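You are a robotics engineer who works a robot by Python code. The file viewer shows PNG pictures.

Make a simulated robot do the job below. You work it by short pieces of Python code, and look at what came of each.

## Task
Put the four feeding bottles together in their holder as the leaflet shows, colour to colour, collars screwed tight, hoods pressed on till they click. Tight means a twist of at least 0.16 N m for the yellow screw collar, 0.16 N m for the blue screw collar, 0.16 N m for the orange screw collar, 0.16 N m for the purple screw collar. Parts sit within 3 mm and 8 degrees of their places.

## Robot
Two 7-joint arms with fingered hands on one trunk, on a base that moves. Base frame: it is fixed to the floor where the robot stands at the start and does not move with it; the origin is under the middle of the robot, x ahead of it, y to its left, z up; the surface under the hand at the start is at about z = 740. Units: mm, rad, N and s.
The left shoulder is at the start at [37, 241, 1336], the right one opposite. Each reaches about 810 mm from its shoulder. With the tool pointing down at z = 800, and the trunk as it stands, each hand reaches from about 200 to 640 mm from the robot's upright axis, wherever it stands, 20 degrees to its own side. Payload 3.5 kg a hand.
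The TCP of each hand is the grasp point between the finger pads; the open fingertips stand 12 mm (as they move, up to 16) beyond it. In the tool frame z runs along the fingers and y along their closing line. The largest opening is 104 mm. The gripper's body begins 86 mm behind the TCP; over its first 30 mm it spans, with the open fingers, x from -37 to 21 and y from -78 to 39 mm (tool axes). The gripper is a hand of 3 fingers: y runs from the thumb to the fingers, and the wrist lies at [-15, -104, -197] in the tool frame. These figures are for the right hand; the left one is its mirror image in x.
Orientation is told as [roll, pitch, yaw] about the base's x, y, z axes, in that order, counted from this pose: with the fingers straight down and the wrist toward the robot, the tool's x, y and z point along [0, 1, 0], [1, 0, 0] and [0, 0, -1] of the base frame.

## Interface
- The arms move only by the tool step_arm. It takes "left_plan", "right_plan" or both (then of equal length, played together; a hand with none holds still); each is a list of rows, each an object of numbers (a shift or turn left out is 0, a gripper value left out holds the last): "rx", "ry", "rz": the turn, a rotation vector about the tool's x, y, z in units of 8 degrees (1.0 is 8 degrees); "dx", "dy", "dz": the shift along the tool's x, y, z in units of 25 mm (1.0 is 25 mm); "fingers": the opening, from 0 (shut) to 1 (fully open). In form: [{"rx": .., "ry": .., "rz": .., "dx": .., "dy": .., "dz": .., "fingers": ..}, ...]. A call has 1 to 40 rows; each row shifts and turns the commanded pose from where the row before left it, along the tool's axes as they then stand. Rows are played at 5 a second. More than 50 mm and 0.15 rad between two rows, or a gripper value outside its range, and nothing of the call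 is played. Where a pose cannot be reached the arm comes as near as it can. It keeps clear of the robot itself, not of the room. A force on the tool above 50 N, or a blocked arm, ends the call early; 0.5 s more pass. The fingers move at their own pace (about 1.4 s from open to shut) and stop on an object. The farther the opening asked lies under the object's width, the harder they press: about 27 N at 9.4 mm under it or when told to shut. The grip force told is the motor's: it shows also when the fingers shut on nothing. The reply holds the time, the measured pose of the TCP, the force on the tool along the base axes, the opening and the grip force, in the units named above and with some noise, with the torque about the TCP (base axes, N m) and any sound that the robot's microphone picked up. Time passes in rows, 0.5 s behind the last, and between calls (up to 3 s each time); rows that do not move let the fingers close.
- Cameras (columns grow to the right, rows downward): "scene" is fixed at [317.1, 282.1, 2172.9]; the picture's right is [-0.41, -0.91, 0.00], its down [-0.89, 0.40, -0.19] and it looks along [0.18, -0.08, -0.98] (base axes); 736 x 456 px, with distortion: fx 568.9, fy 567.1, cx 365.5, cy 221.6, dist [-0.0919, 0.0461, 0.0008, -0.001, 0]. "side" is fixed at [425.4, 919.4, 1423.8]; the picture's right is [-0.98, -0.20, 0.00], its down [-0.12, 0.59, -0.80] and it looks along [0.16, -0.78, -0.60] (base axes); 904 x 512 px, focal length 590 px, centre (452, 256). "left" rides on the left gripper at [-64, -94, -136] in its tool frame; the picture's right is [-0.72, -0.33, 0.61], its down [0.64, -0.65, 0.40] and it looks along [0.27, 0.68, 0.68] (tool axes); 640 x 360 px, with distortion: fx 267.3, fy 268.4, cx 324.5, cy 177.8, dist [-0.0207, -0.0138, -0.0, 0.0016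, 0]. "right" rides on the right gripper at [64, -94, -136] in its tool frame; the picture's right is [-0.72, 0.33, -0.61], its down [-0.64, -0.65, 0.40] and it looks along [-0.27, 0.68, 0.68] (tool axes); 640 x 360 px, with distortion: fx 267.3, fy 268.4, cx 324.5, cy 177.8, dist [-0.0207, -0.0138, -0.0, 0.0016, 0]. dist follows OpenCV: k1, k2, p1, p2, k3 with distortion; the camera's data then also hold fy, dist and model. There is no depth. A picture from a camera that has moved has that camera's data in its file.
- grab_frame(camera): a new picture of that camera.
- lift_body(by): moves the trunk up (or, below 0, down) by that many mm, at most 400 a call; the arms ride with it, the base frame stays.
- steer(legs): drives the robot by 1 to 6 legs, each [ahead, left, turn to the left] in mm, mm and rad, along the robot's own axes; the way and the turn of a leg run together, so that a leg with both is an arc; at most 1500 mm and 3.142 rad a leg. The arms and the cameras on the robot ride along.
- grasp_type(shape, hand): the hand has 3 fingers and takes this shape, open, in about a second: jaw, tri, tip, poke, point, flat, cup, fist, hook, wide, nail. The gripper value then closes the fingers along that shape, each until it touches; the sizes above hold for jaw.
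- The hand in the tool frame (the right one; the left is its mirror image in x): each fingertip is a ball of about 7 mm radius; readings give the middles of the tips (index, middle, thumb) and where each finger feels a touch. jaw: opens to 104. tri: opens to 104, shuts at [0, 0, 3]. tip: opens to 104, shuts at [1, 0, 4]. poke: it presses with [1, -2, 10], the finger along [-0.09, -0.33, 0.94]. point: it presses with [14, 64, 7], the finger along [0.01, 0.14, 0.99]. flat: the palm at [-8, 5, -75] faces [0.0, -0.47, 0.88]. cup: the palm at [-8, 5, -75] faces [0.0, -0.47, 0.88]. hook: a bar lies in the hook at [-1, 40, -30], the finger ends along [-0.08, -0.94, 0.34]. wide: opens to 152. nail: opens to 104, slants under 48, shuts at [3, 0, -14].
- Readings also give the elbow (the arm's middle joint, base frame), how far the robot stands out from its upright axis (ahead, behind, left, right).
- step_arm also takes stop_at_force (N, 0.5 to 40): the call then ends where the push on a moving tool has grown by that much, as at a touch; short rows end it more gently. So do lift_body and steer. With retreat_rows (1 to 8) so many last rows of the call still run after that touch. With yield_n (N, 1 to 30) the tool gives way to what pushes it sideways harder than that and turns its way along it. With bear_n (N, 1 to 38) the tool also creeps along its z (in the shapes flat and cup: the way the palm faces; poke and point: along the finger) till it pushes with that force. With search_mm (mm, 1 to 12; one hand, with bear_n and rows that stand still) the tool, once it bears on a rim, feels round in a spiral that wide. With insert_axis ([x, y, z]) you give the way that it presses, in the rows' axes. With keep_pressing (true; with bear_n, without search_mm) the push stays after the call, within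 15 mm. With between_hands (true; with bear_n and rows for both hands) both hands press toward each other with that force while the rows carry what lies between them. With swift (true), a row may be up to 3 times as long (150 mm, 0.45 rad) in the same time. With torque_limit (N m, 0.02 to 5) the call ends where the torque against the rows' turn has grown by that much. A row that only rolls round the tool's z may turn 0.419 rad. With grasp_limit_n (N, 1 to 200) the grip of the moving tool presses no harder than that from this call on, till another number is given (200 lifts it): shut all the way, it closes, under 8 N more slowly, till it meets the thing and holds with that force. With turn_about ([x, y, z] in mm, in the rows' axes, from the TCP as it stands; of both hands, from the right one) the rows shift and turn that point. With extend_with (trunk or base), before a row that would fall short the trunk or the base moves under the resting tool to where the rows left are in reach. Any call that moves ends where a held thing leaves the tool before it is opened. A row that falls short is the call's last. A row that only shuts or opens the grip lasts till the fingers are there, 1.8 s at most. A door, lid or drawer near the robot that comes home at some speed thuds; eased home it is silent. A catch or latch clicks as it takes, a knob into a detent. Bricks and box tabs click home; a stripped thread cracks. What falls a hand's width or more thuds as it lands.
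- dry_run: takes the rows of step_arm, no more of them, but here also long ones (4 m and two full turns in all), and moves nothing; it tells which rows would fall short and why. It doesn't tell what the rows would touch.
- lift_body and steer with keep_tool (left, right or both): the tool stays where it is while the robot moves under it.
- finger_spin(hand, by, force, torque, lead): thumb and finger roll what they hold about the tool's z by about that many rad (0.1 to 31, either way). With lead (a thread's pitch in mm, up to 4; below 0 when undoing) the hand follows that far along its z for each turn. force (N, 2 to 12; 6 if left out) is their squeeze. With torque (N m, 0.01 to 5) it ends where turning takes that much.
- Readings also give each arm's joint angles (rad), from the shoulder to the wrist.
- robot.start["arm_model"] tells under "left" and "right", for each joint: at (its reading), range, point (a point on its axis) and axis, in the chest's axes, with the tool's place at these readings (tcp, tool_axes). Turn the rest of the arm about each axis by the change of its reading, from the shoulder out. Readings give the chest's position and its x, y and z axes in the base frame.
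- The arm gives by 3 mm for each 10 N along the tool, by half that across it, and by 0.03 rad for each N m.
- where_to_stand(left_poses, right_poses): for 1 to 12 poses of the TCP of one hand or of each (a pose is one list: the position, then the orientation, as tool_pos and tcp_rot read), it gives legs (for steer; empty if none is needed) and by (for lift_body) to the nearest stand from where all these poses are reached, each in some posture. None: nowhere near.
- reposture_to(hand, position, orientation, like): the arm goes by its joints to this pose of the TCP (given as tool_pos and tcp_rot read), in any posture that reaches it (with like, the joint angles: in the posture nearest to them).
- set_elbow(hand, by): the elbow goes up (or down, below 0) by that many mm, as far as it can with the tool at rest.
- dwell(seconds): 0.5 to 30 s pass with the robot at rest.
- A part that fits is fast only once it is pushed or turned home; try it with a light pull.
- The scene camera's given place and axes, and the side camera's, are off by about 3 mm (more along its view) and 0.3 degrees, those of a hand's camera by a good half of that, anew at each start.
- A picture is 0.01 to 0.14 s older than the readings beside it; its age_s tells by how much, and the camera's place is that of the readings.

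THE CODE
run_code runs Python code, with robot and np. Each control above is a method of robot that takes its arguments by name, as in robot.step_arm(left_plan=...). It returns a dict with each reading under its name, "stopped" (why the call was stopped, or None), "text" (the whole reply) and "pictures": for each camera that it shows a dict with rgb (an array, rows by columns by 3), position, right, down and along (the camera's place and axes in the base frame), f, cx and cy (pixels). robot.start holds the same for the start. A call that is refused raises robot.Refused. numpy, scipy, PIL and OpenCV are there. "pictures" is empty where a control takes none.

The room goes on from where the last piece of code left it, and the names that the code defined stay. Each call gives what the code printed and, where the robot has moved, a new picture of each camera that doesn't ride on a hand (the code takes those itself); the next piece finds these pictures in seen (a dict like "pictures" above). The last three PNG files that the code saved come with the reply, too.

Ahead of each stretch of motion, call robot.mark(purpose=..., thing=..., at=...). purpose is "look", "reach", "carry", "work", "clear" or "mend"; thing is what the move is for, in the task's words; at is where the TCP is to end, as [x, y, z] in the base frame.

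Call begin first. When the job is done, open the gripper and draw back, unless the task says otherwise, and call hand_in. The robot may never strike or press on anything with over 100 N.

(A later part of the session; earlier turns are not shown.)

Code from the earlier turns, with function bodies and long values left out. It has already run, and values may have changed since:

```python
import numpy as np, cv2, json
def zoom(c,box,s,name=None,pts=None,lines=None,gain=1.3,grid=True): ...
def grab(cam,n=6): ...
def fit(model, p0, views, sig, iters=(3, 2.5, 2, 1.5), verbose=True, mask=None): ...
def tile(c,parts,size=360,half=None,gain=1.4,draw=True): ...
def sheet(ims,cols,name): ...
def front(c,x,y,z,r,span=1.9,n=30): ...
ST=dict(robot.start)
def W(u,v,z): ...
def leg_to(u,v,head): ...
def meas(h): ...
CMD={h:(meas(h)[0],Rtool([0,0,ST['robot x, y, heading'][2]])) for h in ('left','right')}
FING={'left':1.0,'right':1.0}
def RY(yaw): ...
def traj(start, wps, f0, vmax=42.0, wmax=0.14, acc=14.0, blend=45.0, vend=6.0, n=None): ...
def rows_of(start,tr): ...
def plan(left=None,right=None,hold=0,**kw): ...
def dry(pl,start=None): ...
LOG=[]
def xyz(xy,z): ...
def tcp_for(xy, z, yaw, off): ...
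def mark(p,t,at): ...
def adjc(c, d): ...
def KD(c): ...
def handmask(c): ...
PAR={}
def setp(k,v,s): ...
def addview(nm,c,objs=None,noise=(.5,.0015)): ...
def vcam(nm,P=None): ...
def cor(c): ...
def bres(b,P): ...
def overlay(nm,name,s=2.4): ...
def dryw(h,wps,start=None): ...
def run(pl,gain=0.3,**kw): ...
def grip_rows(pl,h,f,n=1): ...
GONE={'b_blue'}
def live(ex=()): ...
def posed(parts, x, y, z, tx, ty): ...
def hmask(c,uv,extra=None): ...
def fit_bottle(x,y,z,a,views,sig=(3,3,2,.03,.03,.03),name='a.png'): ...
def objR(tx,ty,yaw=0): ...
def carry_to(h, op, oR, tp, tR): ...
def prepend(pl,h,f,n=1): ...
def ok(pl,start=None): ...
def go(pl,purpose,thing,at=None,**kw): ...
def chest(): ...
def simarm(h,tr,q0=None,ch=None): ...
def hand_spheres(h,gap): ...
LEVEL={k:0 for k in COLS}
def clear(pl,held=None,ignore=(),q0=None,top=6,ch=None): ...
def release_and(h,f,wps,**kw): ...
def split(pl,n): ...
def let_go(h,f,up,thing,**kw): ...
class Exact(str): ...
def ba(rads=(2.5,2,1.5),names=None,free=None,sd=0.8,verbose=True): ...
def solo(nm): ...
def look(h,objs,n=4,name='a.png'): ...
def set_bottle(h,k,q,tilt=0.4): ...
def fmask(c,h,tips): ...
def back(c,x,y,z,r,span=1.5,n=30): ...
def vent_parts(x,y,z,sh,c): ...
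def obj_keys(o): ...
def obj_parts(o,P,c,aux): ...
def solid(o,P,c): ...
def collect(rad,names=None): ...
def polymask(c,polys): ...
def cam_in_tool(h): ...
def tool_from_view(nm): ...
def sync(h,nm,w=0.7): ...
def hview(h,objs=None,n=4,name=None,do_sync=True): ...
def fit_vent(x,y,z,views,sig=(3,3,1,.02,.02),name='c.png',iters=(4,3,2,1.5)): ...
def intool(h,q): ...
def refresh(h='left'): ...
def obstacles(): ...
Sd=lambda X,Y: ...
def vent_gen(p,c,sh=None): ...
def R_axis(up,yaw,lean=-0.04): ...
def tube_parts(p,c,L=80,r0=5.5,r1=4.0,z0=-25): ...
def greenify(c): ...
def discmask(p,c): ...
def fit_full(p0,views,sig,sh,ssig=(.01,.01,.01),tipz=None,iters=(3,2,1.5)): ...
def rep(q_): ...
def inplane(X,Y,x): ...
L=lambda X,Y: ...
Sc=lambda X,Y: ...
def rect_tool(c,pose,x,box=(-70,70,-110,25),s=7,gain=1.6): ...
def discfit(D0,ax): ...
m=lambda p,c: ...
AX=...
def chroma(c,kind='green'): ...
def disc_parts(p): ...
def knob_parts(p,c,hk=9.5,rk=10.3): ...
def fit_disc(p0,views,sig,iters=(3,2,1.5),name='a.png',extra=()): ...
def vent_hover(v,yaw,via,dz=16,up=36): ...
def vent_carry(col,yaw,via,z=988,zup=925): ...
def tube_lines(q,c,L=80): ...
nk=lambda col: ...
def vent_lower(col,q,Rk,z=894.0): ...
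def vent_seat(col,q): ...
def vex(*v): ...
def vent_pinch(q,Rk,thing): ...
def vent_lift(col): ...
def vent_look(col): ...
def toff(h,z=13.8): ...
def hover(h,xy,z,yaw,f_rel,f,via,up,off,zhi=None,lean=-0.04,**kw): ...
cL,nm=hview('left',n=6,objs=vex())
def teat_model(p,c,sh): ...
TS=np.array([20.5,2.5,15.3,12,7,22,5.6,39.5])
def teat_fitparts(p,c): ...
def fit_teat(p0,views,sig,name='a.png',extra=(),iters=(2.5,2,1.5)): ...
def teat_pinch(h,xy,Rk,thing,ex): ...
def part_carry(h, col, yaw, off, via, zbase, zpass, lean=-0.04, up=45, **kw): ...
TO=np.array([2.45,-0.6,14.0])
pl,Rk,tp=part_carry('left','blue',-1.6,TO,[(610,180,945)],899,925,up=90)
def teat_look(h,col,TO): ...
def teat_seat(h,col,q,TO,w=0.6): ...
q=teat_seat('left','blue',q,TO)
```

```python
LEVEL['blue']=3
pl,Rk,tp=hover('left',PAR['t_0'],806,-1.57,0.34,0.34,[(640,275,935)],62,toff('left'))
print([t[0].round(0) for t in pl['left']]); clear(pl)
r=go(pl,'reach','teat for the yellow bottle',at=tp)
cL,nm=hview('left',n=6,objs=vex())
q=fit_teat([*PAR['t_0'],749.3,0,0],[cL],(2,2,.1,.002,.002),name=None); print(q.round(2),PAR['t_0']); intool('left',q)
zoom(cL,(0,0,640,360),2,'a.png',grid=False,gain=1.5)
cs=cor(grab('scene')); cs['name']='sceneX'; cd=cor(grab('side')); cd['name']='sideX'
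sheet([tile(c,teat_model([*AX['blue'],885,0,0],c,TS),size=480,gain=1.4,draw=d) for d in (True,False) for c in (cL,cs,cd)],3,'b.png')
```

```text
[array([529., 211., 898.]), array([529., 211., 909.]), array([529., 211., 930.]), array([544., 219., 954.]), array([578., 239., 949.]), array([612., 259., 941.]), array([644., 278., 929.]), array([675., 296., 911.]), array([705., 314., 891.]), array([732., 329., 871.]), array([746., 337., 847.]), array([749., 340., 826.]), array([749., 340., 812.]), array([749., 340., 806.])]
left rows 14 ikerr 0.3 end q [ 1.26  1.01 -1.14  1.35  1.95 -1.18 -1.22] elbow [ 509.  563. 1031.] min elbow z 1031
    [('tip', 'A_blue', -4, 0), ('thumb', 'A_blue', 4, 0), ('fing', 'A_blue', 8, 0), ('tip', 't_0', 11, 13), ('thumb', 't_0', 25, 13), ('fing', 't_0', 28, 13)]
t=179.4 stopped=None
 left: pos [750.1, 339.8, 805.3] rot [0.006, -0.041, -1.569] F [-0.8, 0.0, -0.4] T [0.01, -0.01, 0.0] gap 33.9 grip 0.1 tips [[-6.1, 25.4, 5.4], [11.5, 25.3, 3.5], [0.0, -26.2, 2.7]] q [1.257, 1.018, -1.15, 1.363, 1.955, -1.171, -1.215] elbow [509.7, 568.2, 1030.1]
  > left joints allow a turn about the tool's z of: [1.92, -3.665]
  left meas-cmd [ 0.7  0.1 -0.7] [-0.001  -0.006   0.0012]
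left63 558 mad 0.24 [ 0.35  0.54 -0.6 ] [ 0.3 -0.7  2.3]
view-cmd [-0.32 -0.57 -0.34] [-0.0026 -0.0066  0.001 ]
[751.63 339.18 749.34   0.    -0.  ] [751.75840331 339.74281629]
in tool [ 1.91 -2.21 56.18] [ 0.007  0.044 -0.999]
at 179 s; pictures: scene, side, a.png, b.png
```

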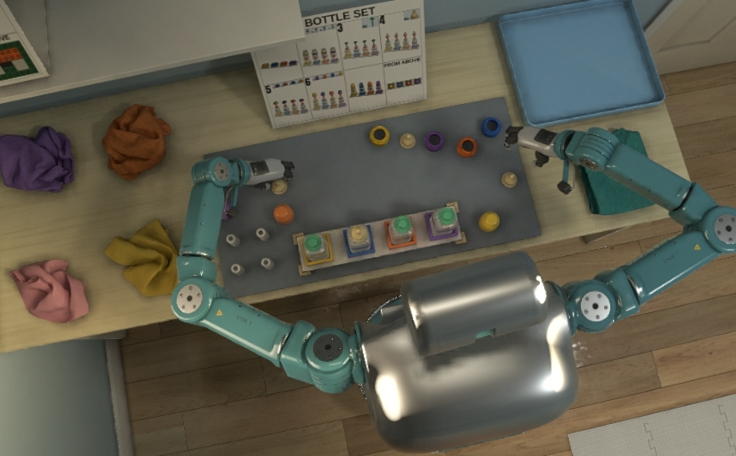

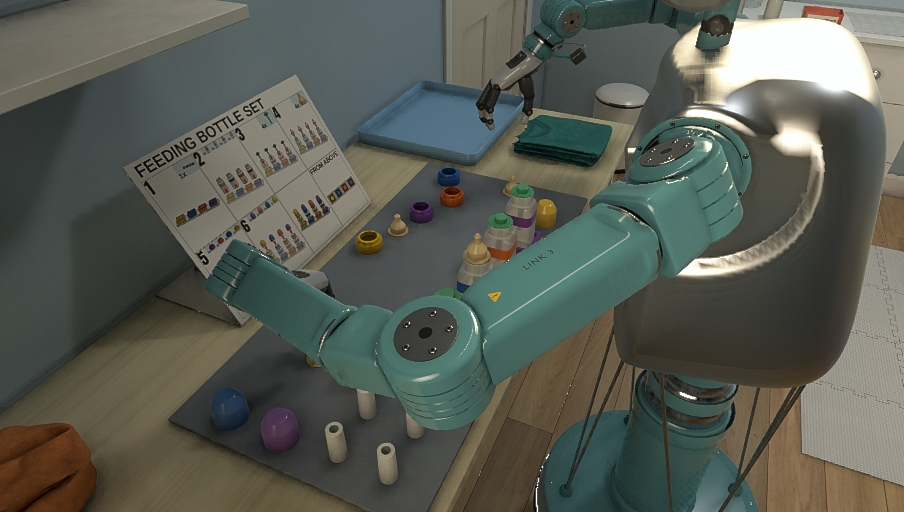

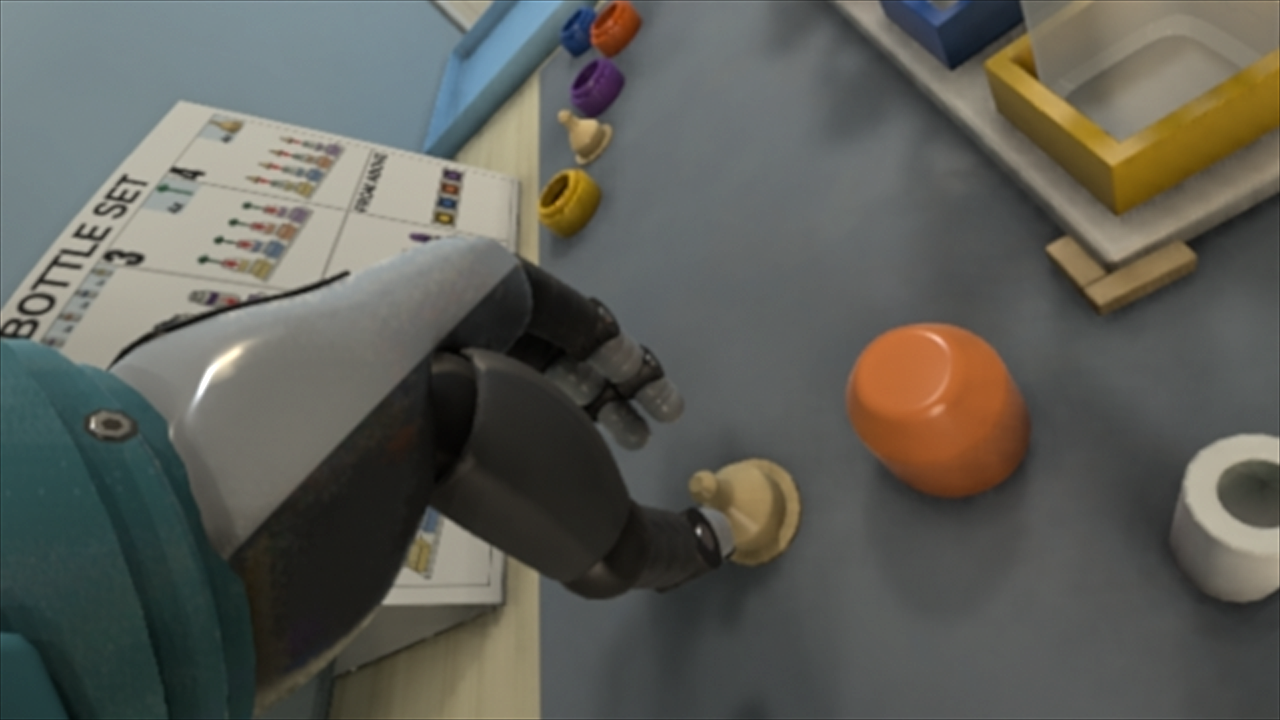

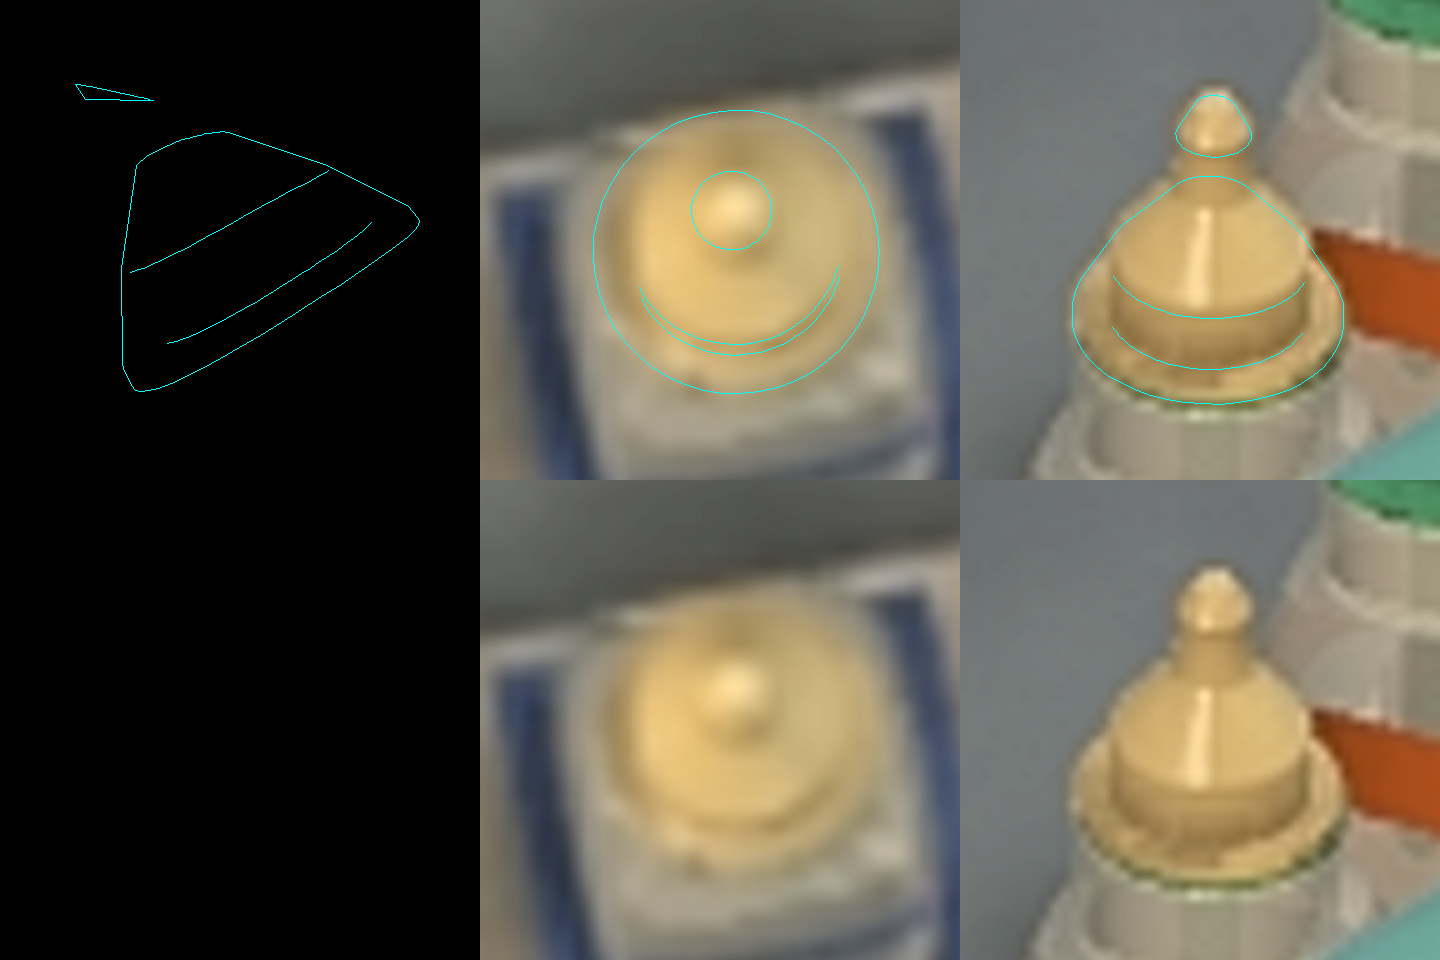

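```python
q=teat_pinch('left',(q[:2]+PAR['t_0'])/2,Rk,'teat for the yellow bottle','t_0')
tch=np.array(LOG[-1].get('left_touch',[[0,0,99]]),float)
assert 21<ST['left_finger_gap']<28 and len(tch)==3 and np.all(np.abs(tch[:,2]-4)<3)
GONE.add('t_0')
TO=np.array([2.4,-1.1,13.8])
pl,Rk,tp=part_carry('left','yellow',-1.6,TO,[(650,326,945)],899,925,up=90)
print([t[0].round(0) for t in pl['left']]); clear(pl,held=(21,14,24))
r=go(pl,'carry','teat for the yellow bottle',at=tp-[0,0,14])
q=teat_look('left','yellow',TO)
```

```text
t=182.2 stopped=None
 left: pos [749.8, 339.8, 764.4] rot [-0.002, -0.039, -1.57] F [-0.5, 0.0, 0.6] T [-0.04, 0.0, 0.02] gap 24.7 grip 2.5 tips [[-6.3, 18.1, 4.6], [10.2, 19.0, 3.6], [-0.3, -20.0, 3.6]] q [1.185, 0.97, -1.15, 1.283, 1.948, -1.131, -1.29] elbow [511.4, 556.7, 1013.9]
  > left_mean force: [-0.13, -0.19, 0.1]
  > left_touch: [[-3.3, 12.7, 3.0], [9.4, 12.7, 2.9], [0.3, -14.9, 2.0]]
  > right_mean force: [-0.08, -0.05, -0.19]
  > left joints allow a turn about the tool's z of: [1.745, -3.84]
  left meas-cmd [0.5 0.4 1.5] [ 0.001   0.002  -0.0001]
left64 249 mad 0.24 [-0.39 -0.11 -0.23] [ 0.8 -1.8 -0.1]
view-cmd [-0.3  -0.29  0.46] [-0.0003  0.0009  0.0011]
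[751.61669397 339.37757887 750.06606794]
[752.097 338.503 749.434   0.024  -0.009]
in tool [ 2.88  0.25 14.27] [ 0.022  0.049 -0.999]
[array([749., 339., 773.]), array([749., 339., 792.]), array([746., 339., 820.]), array([735., 337., 854.]), array([715., 335., 884.]), array([688., 331., 910.]), array([658., 327., 931.]), array([624., 323., 941.]), array([593., 319., 941.]), array([568., 316., 940.]), array([554., 315., 930.]), array([553., 314., 918.]), array([553., 314., 913.])]
left rows 13 ikerr 0.1 end q [ 1.3   1.54 -1.1   2.34  1.97 -1.01 -0.71] elbow [ 400.  648. 1106.] min elbow z 1017
    [('held', 'A_yellow', 0, 12), ('tip', 'A_yellow', 3, 12), ('thumb', 'A_yellow', 19, 12), ('fing', 'A_yellow', 19, 12), ('held', 'h_orange', 28, 2), ('thumb', 'h_orange', 39, 1)]
t=185.3 stopped=None
 left: pos [552.2, 315.5, 914.4] rot [-0.005, -0.039, -1.6] F [0.6, -0.3, 0.4] T [-0.02, 0.01, 0.01] gap 25.3 grip 3.3 tips [[-6.3, 18.1, 4.6], [11.2, 19.1, 3.3], [-0.3, -20.0, 3.6]] q [1.255, 1.532, -1.056, 2.335, 1.972, -1.021, -0.7] elbow [400.3, 647.4, 1104.8]
  > left_touch: [[-3.6, 13.3, 2.4], [9.7, 13.2, 3.2], [1.0, -15.5, 2.2]]
  > left joints allow a turn about the tool's z of: [3.142, -0.349]
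  left meas-cmd [-0.4  1.2  1.6] [ 0.0011  0.005  -0.0002]
left65 464 mad 0.26 [ 0.56 -0.19  0.46] [ 0.2  0.2 -0.6]
view-cmd [ 0.2  -0.11  0.98] [0.0006 0.0039 0.0004]
[554.95 315.1  900.15] [555.072 315.151 900.485  -0.004  -0.006] err [0.09 0.33]
in tool [ 2.51 -1.14 13.46] [-0.008  0.045 -0.999]
at 185 s; pictures: scene, side, a.png
```

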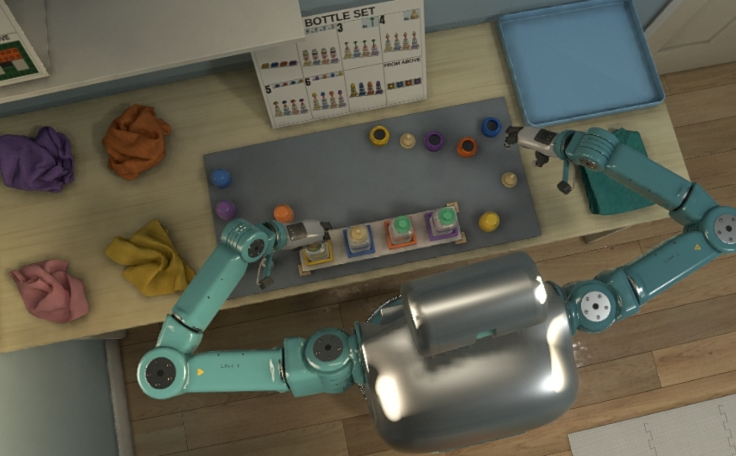

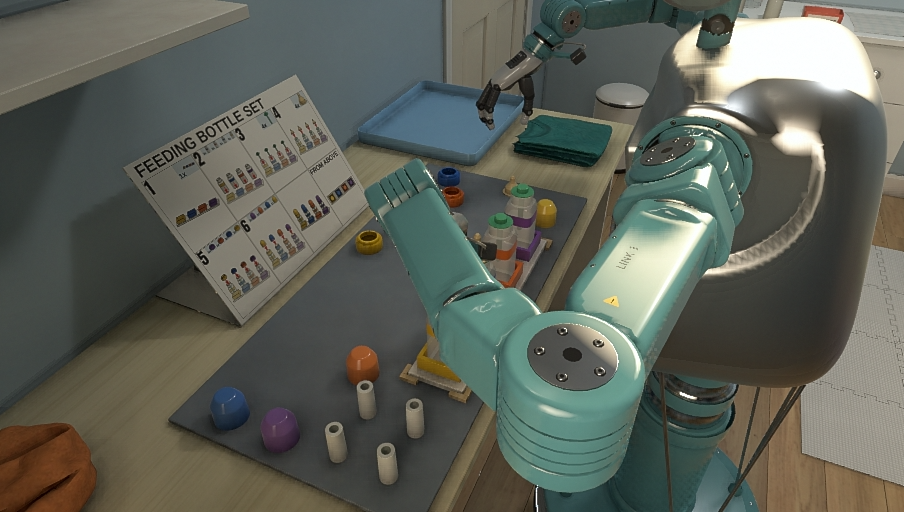

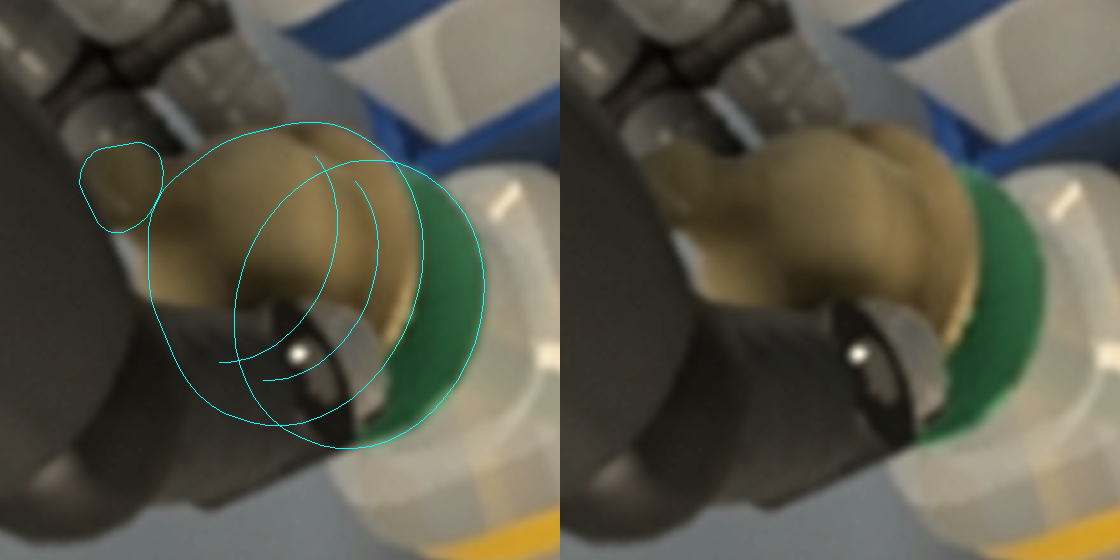

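```python
def teat_seat(h,col,q,TO,w=0.6):
    p_,R_=CMD[h]; e=p_+R_@TO; c_=w*q[:2]+(1-w)*e[:2]; d=AX[col]-c_; D=e[2]-884.5+1.8; n=int(np.ceil(D/3.2))
    pl={h:[(p_+[d[0],d[1],-z],R_,0.0) for z in np.linspace(D/n,D,n)]}
    r=go(pl,'carry','teat for the %s bottle'%col,stop_at_force=2.0)
    return teat_look(h,col,TO)
q=teat_seat('left','yellow',q,TO)
```

```text
t=187.3 stopped=stopped in row 6 (left hand): the force on the tool changed by as much as was asked; the commanded pose now lies on the row's line, as far along as the tool got
 left: pos [553.9, 314.0, 898.5] rot [-0.005, -0.039, -1.6] F [0.1, 0.8, 0.7] T [0.01, -0.02, -0.02] gap 25.0 grip 3.6 tips [[-5.6, 18.6, 3.6], [11.2, 19.1, 3.3], [0.7, -21.2, 2.8]] q [1.218, 1.527, -1.08, 2.33, 1.939, -0.983, -0.719] elbow [405.4, 644.4, 1103.5]
  > left_touch: [[-2.7, 12.7, 3.0], [9.6, 13.1, 3.1], [1.8, -14.3, 2.6]]
  > left joints allow a turn about the tool's z of: [3.142, -0.349]
  > stopped in row 6 (left hand): the force on the tool changed by as much as was asked; the commanded pose now lies on the row's line, as far along as the tool got
  left meas-cmd [ 1.3 -0.3  2. ] [ 0.0004  0.0007 -0.0004]
  CMD reset
left66 488 mad 0.25 [ 0.16  0.33 -1.15] [0.1 0.5 0.7]
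view-cmd [-0.59 -0.06 -0.43] [-0.001  -0.0002  0.0008]
[555.83 314.44 884.35] [555.637 314.173 884.767   0.012   0.012] err [ 0.66 -0.65]
in tool [ 2.21 -0.81 13.4 ] [ 0.007  0.027 -1.   ]
at 187 s; pictures: scene, side, a.png
```

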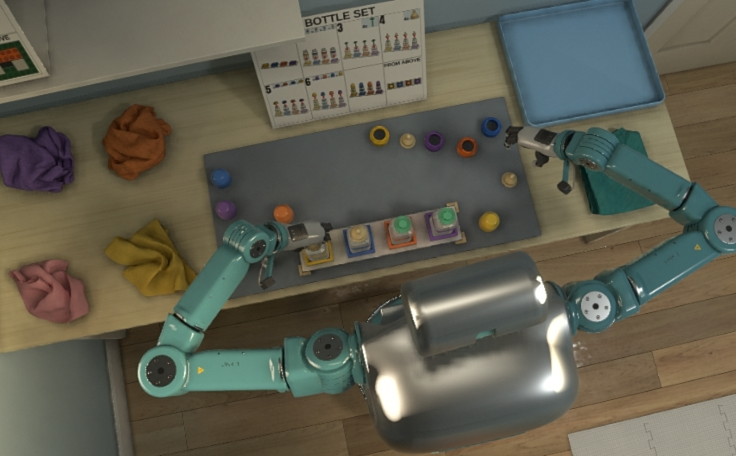

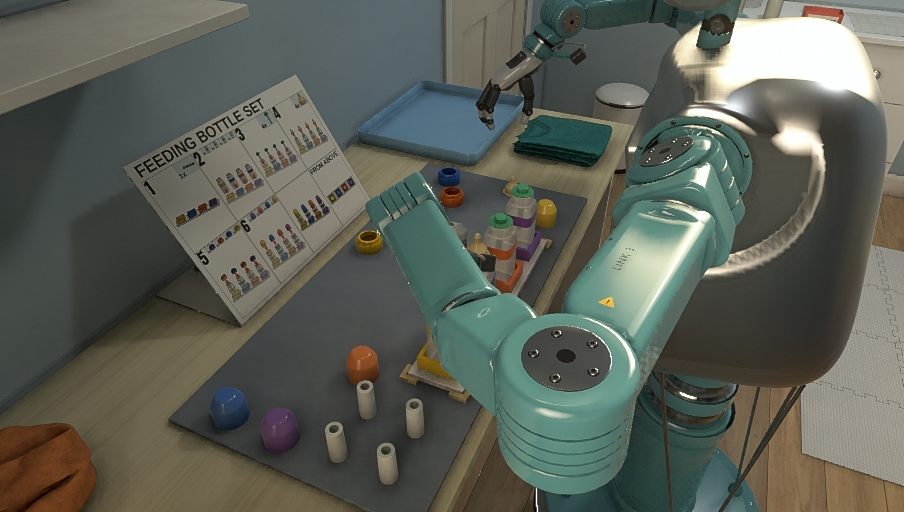

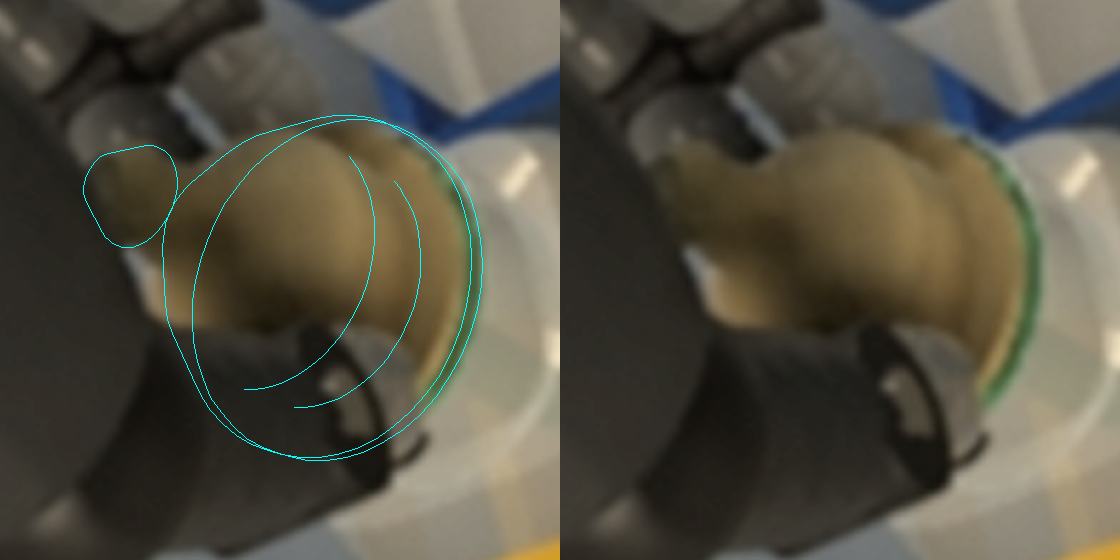

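```python
LEVEL['yellow']=3
plR,RkR,tpR=hover('right',PAR['t_3'],806,0.8,None,0.34,[],0,toff('right'),zhi=850)
p_,R_=CMD['left']
FING['left']=0.34
N=len(plR['right'])
trL=[(p_,R_,0.34)]+traj(CMD['left'],[(p_+[0,0,62],None,0.34),(p_+[25,-8,78],None,0.45)],0.34,n=N-1,blend=15)
pl={'left':trL,'right':plR['right']}
for h in pl: print([t[0].round(0) for t in pl[h]])
clear(pl)
r=go(pl,'reach','teat for the purple bottle',at=tpR)
cR,nm=hview('right',n=6,objs=vex())
q=fit_teat([*PAR['t_3'],749.3,0,0],[cR],(2,2,.1,.002,.002)); print(q.round(2),PAR['t_3']); intool('right',q)
zoom(cR,(0,0,640,360),2,'b.png',grid=False,gain=1.3)
```

```text
[array([553., 314., 898.]), array([553., 314., 907.]), array([553., 314., 926.]), array([554., 314., 951.]), array([564., 311., 966.]), array([574., 307., 973.]), array([578., 306., 976.])]
[array([ 539., -214.,  908.]), array([ 535., -213.,  894.]), array([ 528., -212.,  873.]), array([ 523., -211.,  846.]), array([ 521., -211.,  825.]), array([ 520., -211.,  812.]), array([ 520., -211.,  806.])]
left rows 7 ikerr 0.2 end q [ 1.39  1.41 -0.94  2.22  2.05 -1.23 -0.59] elbow [ 433.  633. 1101.] min elbow z 1101
    [('tip', 'A_yellow', -4, 0), ('thumb', 'A_yellow', 4, 0), ('fing', 'A_yellow', 7, 0), ('palm', 'A_yellow', 28, 0), ('fing', 'A_blue', 42, 0), ('tip', 'A_blue', 48, 0)]
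right rows 7 ikerr 0.3 end q [ 1.61  1.38 -1.79  2.08  1.65 -0.61 -0.47] elbow [ 212. -409. 1092.] min elbow z 1092
    [('tip', 't_3', 11, 6), ('thumb', 't_3', 25, 6), ('fing', 't_3', 28, 6), ('palm', 't_3', 76, 6), ('fing', 'c_orange', 79, 6), ('tip', 'c_orange', 82, 6)]
t=189.2 stopped=None
 left: pos [576.1, 307.8, 976.5] rot [-0.005, -0.037, -1.6] F [-0.4, 0.6, 0.4] T [0.02, 0.01, 0.03] gap 46.4 grip 0.0 tips [[-5.8, 30.9, 4.3], [12.5, 29.9, 4.2], [-0.3, -31.2, 2.8]] q [1.375, 1.408, -0.916, 2.224, 2.051, -1.234, -0.59] elbow [433.1, 634.8, 1096.6]
 right: pos [521.7, -210.5, 805.6] rot [0.001, -0.038, 0.801] F [-0.5, 0.6, 0.6] T [-0.03, -0.03, -0.02] gap 35.8 grip 0.1 tips [[6.7, 25.0, 3.3], [-11.0, 25.3, 4.5], [-0.3, -26.3, 3.3]] q [1.573, 1.374, -1.742, 2.072, 1.656, -0.621, -0.476] elbow [211.5, -408.9, 1090.6]
  > left joints allow a turn about the tool's z of: [2.967, -0.698]
  > right joints allow a turn about the tool's z of: [0.175, -3.142]
  left meas-cmd [-2.4  1.8  0.3] [ 0.0027  0.0001 -0.0006]
  right meas-cmd [ 1.2  0.4 -0.4] [-0.0007  0.0021  0.001 ]
right67 349 mad 0.24 [-0.87  0.38 -0.38] [-0.2  1.3 -0.4]
view-cmd [-0.57 -0.08 -0.26] [ 0.0008 -0.0006  0.0012]
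[ 522.71 -212.21  749.35    0.      0.  ] [ 522.16436353 -212.60196838]
in tool [-2.61 -1.67 56.32] [-0.001  0.041 -0.999]
at 189 s; pictures: scene, side, a.png, b.png
```

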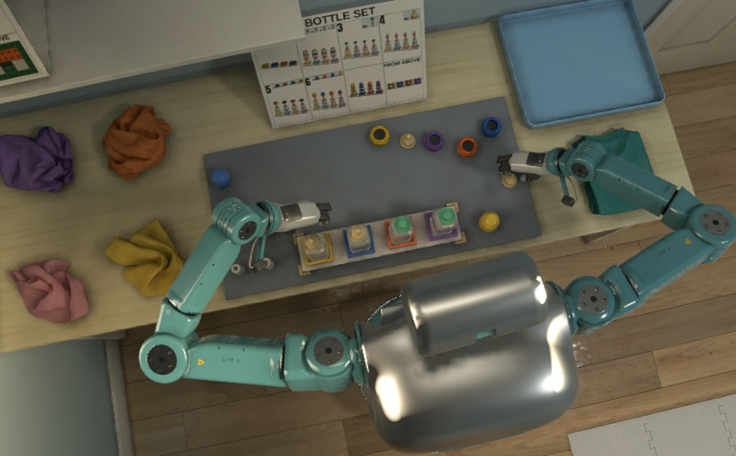

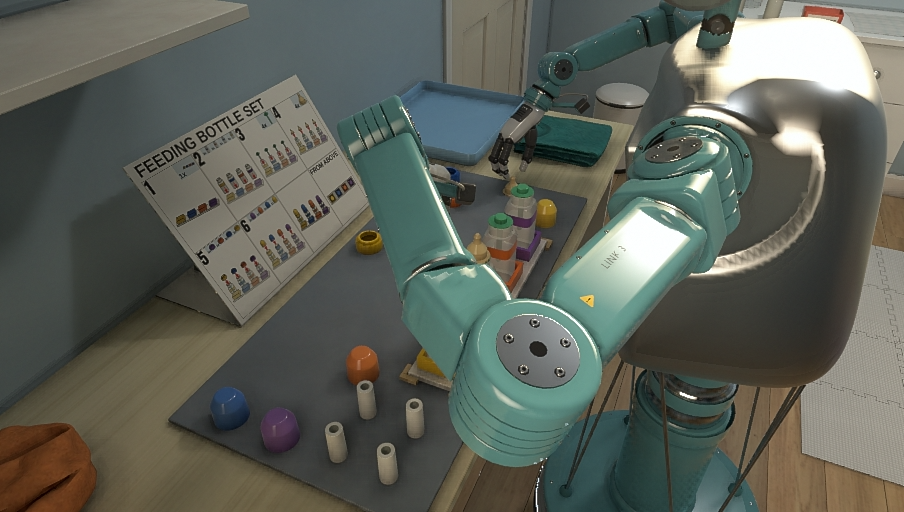

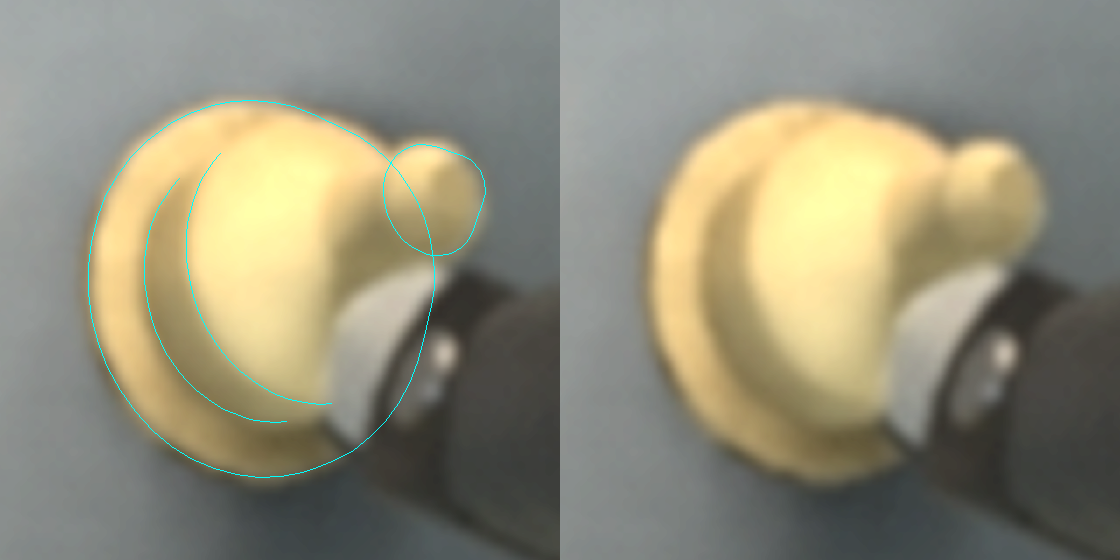

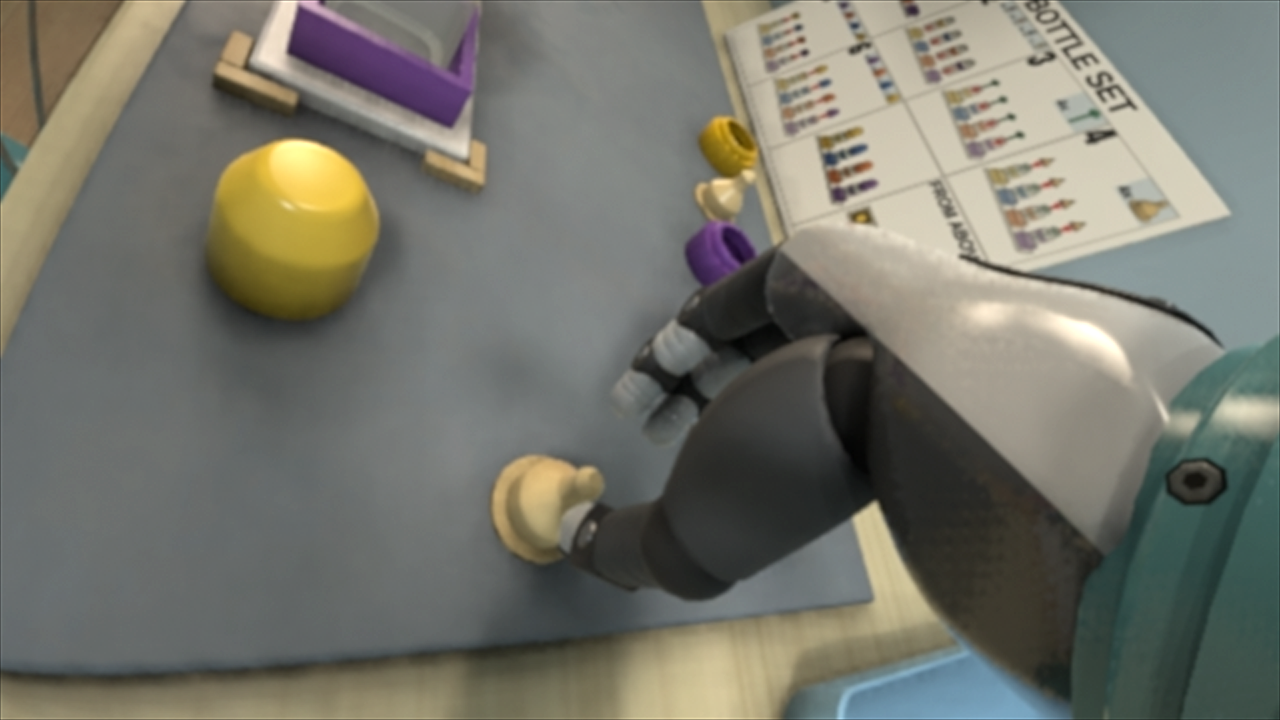

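```python
q=teat_pinch('right',(q[:2]+PAR['t_3'])/2,RkR,'teat for the purple bottle','t_3')
tch=np.array(LOG[-1].get('right_touch',[[0,0,99]]),float)
assert 21<ST['right_finger_gap']<28 and len(tch)==3 and np.all(np.abs(tch[:,2]-3.5)<3)
GONE.add('t_3')
TO=np.array([-2.4,-1.1,13.7])
pl,Rk,tp=part_carry('right','purple',1.15,TO,[(503,-95,945,1.0)],899,925,up=90)
print([t[0].round(0) for t in pl['right']]); clear(pl,held=(21,14,24))
r=go(pl,'carry','teat for the purple bottle',at=tp-[0,0,14])
q=teat_look('right','purple',TO)
```

```text
t=192.5 stopped=None
 right: pos [521.1, -212.0, 762.9] rot [0.001, -0.038, 0.801] F [-0.3, 0.0, -0.2] T [-0.03, -0.01, -0.01] gap 23.5 grip 4.1 tips [[6.2, 18.2, 3.8], [-10.8, 19.0, 3.5], [-0.6, -21.1, 3.1]] q [1.477, 1.319, -1.775, 2.0, 1.625, -0.515, -0.518] elbow [224.1, -406.6, 1076.1]
  > left_mean force: [-0.25, 0.25, 0.24]
  > right_mean force: [-0.18, 0.21, 0.1]
  > right_touch: [[4.5, 13.9, 1.9], [-9.0, 14.1, 5.2], [-1.9, -15.5, 3.6]]
  > right joints allow a turn about the tool's z of: [0.0, -3.142]
  right meas-cmd [ 0.3 -1.3 -0. ] [-0.0007  0.0021  0.001 ]
right68 250 mad 0.28 [-1.52 -0.2  -0.83] [ 1.7  0.4 -1.6]
view-cmd [ 0.15 -0.06  0.12] [-0.0005 -0.0006  0.0006]
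[ 522.64381283 -212.84412318  749.38053784]
[ 524.226 -211.76   749.395    0.016   -0.011]
in tool [-2.78  1.28 13.66] [-0.02   0.043 -0.999]
[array([ 521., -211.,  772.]), array([ 521., -211.,  790.]), array([ 521., -209.,  817.]), array([ 519., -198.,  849.]), array([ 516., -177.,  878.]), array([ 512., -150.,  901.]), array([ 507., -122.,  922.]), array([502., -90., 937.]), array([496., -56., 942.]), array([490., -27., 941.]), array([486.,  -4., 939.]), array([483.,   8., 929.]), array([483.,   9., 918.]), array([483.,   9., 913.])]
right rows 14 ikerr 0.1 end q [ 1.79  0.88 -1.61  2.43  1.4  -0.87  0.23] elbow [ 356. -363. 1113.] min elbow z 1079
    [('held', 'A_purple', 0, 13), ('tip', 'A_purple', 3, 13), ('thumb', 'A_purple', 18, 13), ('fing', 'A_purple', 20, 13), ('fing', 'A_orange', 52, 13), ('tip', 'A_orange', 55, 13)]
t=195.7 stopped=None
 right: pos [484.0, 9.7, 913.0] rot [-0.002, -0.044, 1.147] F [-0.7, 0.2, -0.7] T [0.02, 0.01, 0.02] gap 23.6 grip 3.9 tips [[6.2, 18.2, 3.8], [-10.8, 19.0, 3.5], [-0.6, -21.1, 3.1]] q [1.836, 0.881, -1.646, 2.428, 1.412, -0.846, 0.241] elbow [355.1, -362.3, 1121.7]
  > right_touch: [[4.5, 13.9, 1.9], [-8.9, 14.0, 4.9], [-1.8, -14.7, 3.3]]
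  > right joints allow a turn about the tool's z of: [0.175, -3.665]
  right meas-cmd [0.9 0.6 0.3] [ 0.0028 -0.0035 -0.0031]
right69 499 mad 0.3 [-0.26  1.37  0.02] [-2.3 -0.2 -0.3]
view-cmd [-0.16 -0.13 -0.17] [ 0.003  -0.0039 -0.0021]
[485.26   7.75 898.97] [485.465   8.923 899.464   0.003  -0.011] err [0.41 1.29]
in tool [-2.1   0.07 13.25] [-0.01   0.036 -0.999]
at 196 s; pictures: scene, side, a.png
```

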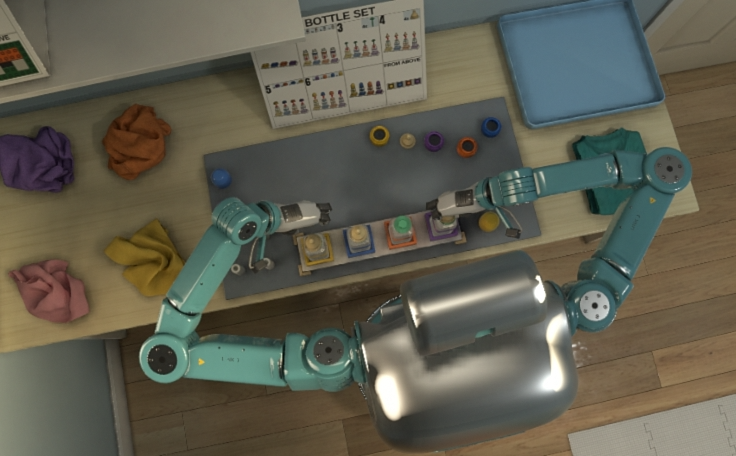

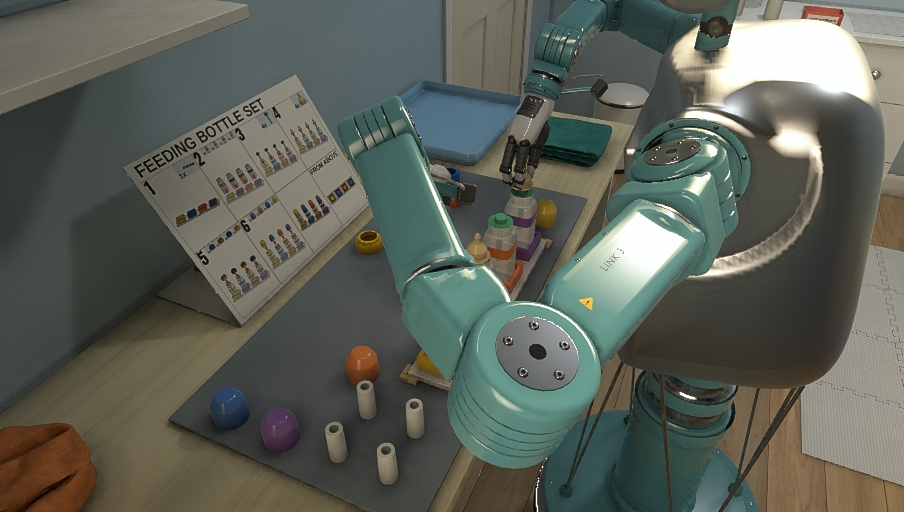

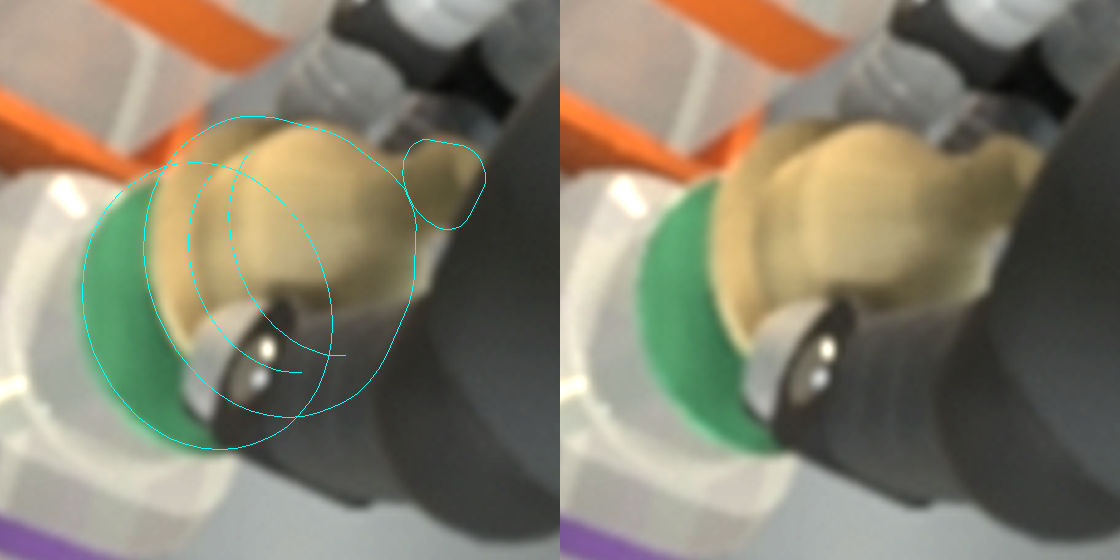

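```python
q=teat_seat('right','purple',q,TO,w=1.1)
```

```text
t=197.7 stopped=stopped in row 6 (right hand): the force on the tool changed by as much as was asked; the commanded pose now lies on the row's line, as far along as the tool got
 right: pos [484.5, 8.1, 898.3] rot [-0.002, -0.044, 1.147] F [-0.5, 0.2, 0.7] T [0.0, -0.05, 0.0] gap 23.7 grip 3.5 tips [[6.2, 18.2, 3.8], [-10.8, 19.0, 3.5], [-0.6, -21.1, 3.1]] q [1.798, 0.885, -1.667, 2.428, 1.356, -0.833, 0.243] elbow [351.6, -365.8, 1109.2]
  > right_touch: [[4.4, 14.0, 2.4], [-8.7, 14.9, 5.4], [-2.3, -14.1, 4.2]]
  > right joints allow a turn about the tool's z of: [0.175, -3.665]
  > stopped in row 6 (right hand): the force on the tool changed by as much as was asked; the commanded pose now lies on the row's line, as far along as the tool got
  right meas-cmd [1.7 0.3 1.9] [-0.0001  0.0003 -0.0007]
  CMD reset
right70 504 mad 0.27 [-0.77  1.    0.32] [-2.2  0.5  0.9]
view-cmd [-1.72 -0.01  0.19] [ 0.0003  0.0001 -0.0005]
[485.31   6.64 884.7 ] [485.303   7.194 885.193   0.015   0.002] err [ 0.25 -0.44]
in tool [-2.17 -0.58 13.23] [-0.015  0.052 -0.999]
at 198 s; pictures: scene, side, a.png
```

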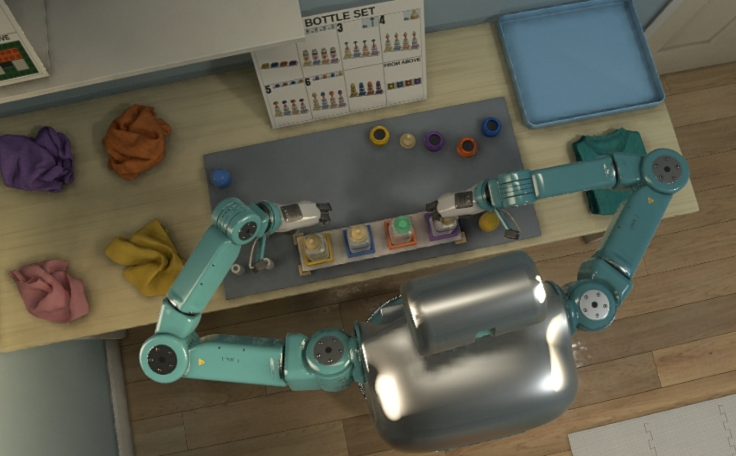

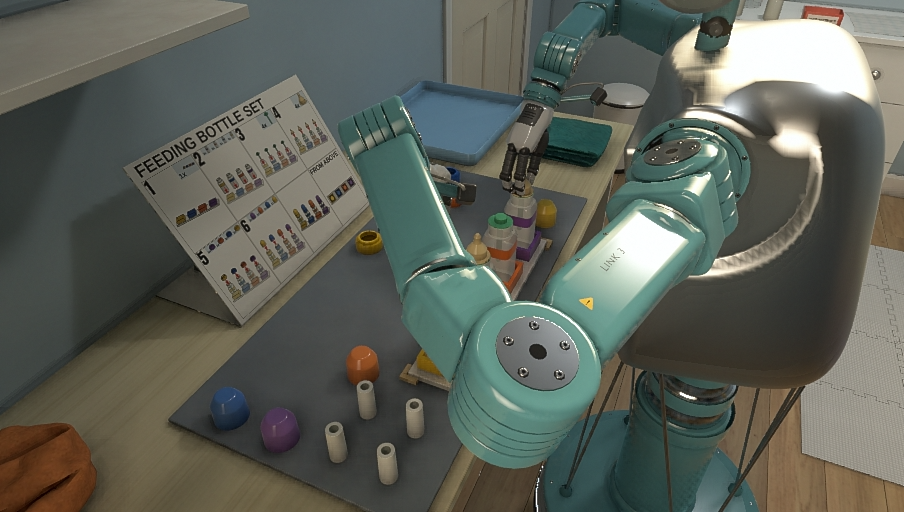

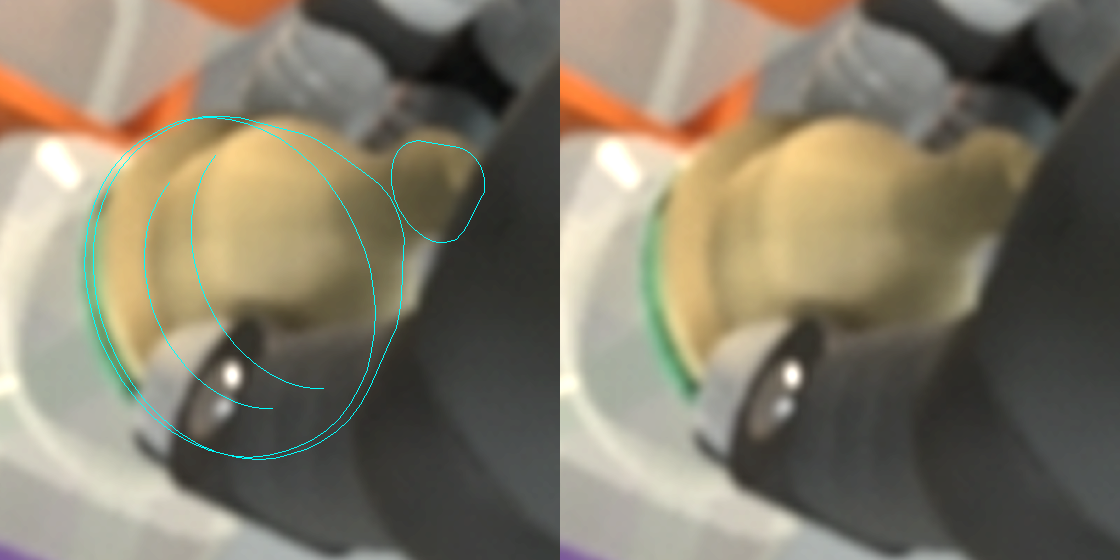

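```python
LEVEL['purple']=3
pl,RkR,tpR=hover('right',PAR['t_2'],806,0.25,0.34,0.34,[(610,-5,940,0.65)],62,toff('right'))
print([t[0].round(0) for t in pl['right']]); 
pl2={'right':pl['right']+[(tpR,RkR,0.34)]}; clear(pl2,top=9)
r=go(pl,'reach','teat for the orange bottle',at=tpR)
cR,nm=hview('right',n=6,objs=vex())
q=fit_teat([*PAR['t_2'],749.3,0,0],[cR],(2,2,.1,.002,.002)); print(q.round(2),PAR['t_2']); intool('right',q)
zoom(cR,(0,0,640,360),2,'b.png',grid=False,gain=1.3)
```

```text
[array([483.,   8., 898.]), array([483.,   8., 909.]), array([483.,   8., 931.]), array([501.,   6., 955.]), array([535.,   3., 952.]), array([570.,  -1., 946.]), array([606.,  -4., 936.]), array([642.,  -8., 918.]), array([676., -10., 896.]), array([706., -13., 873.]), array([722., -14., 848.]), array([727., -14., 827.]), array([727., -14., 812.]), array([727., -14., 806.])]
right rows 15 ikerr 0.3 end q [ 1.57  0.4  -1.77  1.53  0.77 -0.82  1.02] elbow [ 447. -258. 1041.] min elbow z 1041
    [('tip', 'A_purple', -4, 0), ('tip', 't_2', -3, 14), ('thumb', 'A_purple', 4, 0), ('thumb', 't_2', 6, 14), ('fing', 'A_purple', 8, 0), ('fing', 't_2', 9, 14), ('fing', 'c_yellow', 10, 14), ('thumb', 'c_purple', 18, 14), ('tip', 'c_yellow', 19, 14)]
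t=201.7 stopped=None
 right: pos [727.2, -15.0, 805.2] rot [-0.001, -0.033, 0.255] F [0.4, 0.0, 0.0] T [0.01, -0.01, -0.02] gap 34.5 grip 0.1 tips [[5.8, 24.3, 4.5], [-11.4, 24.4, 3.8], [-0.2, -25.2, 3.6]] q [1.646, 0.429, -1.738, 1.602, 0.866, -0.892, 0.984] elbow [449.8, -263.8, 1064.5]
  > right joints allow a turn about the tool's z of: [2.094, -1.571]
  right meas-cmd [ 0.4 -0.6 -0.8] [-0.0027  0.0065  0.005 ]
right71 245 mad 0.26 [ 0.64  0.12 -0.11] [-0.3  1.1  1. ]
view-cmd [-1.14  0.63  0.3 ] [-0.0016  0.0019  0.0024]
[727.7  -16.09 749.36   0.    -0.  ] [727.36697532 -16.73587374]
in tool [-2.22 -1.04 56.61] [-0.003  0.038 -0.999]
at 202 s; pictures: scene, side, a.png, b.png
```

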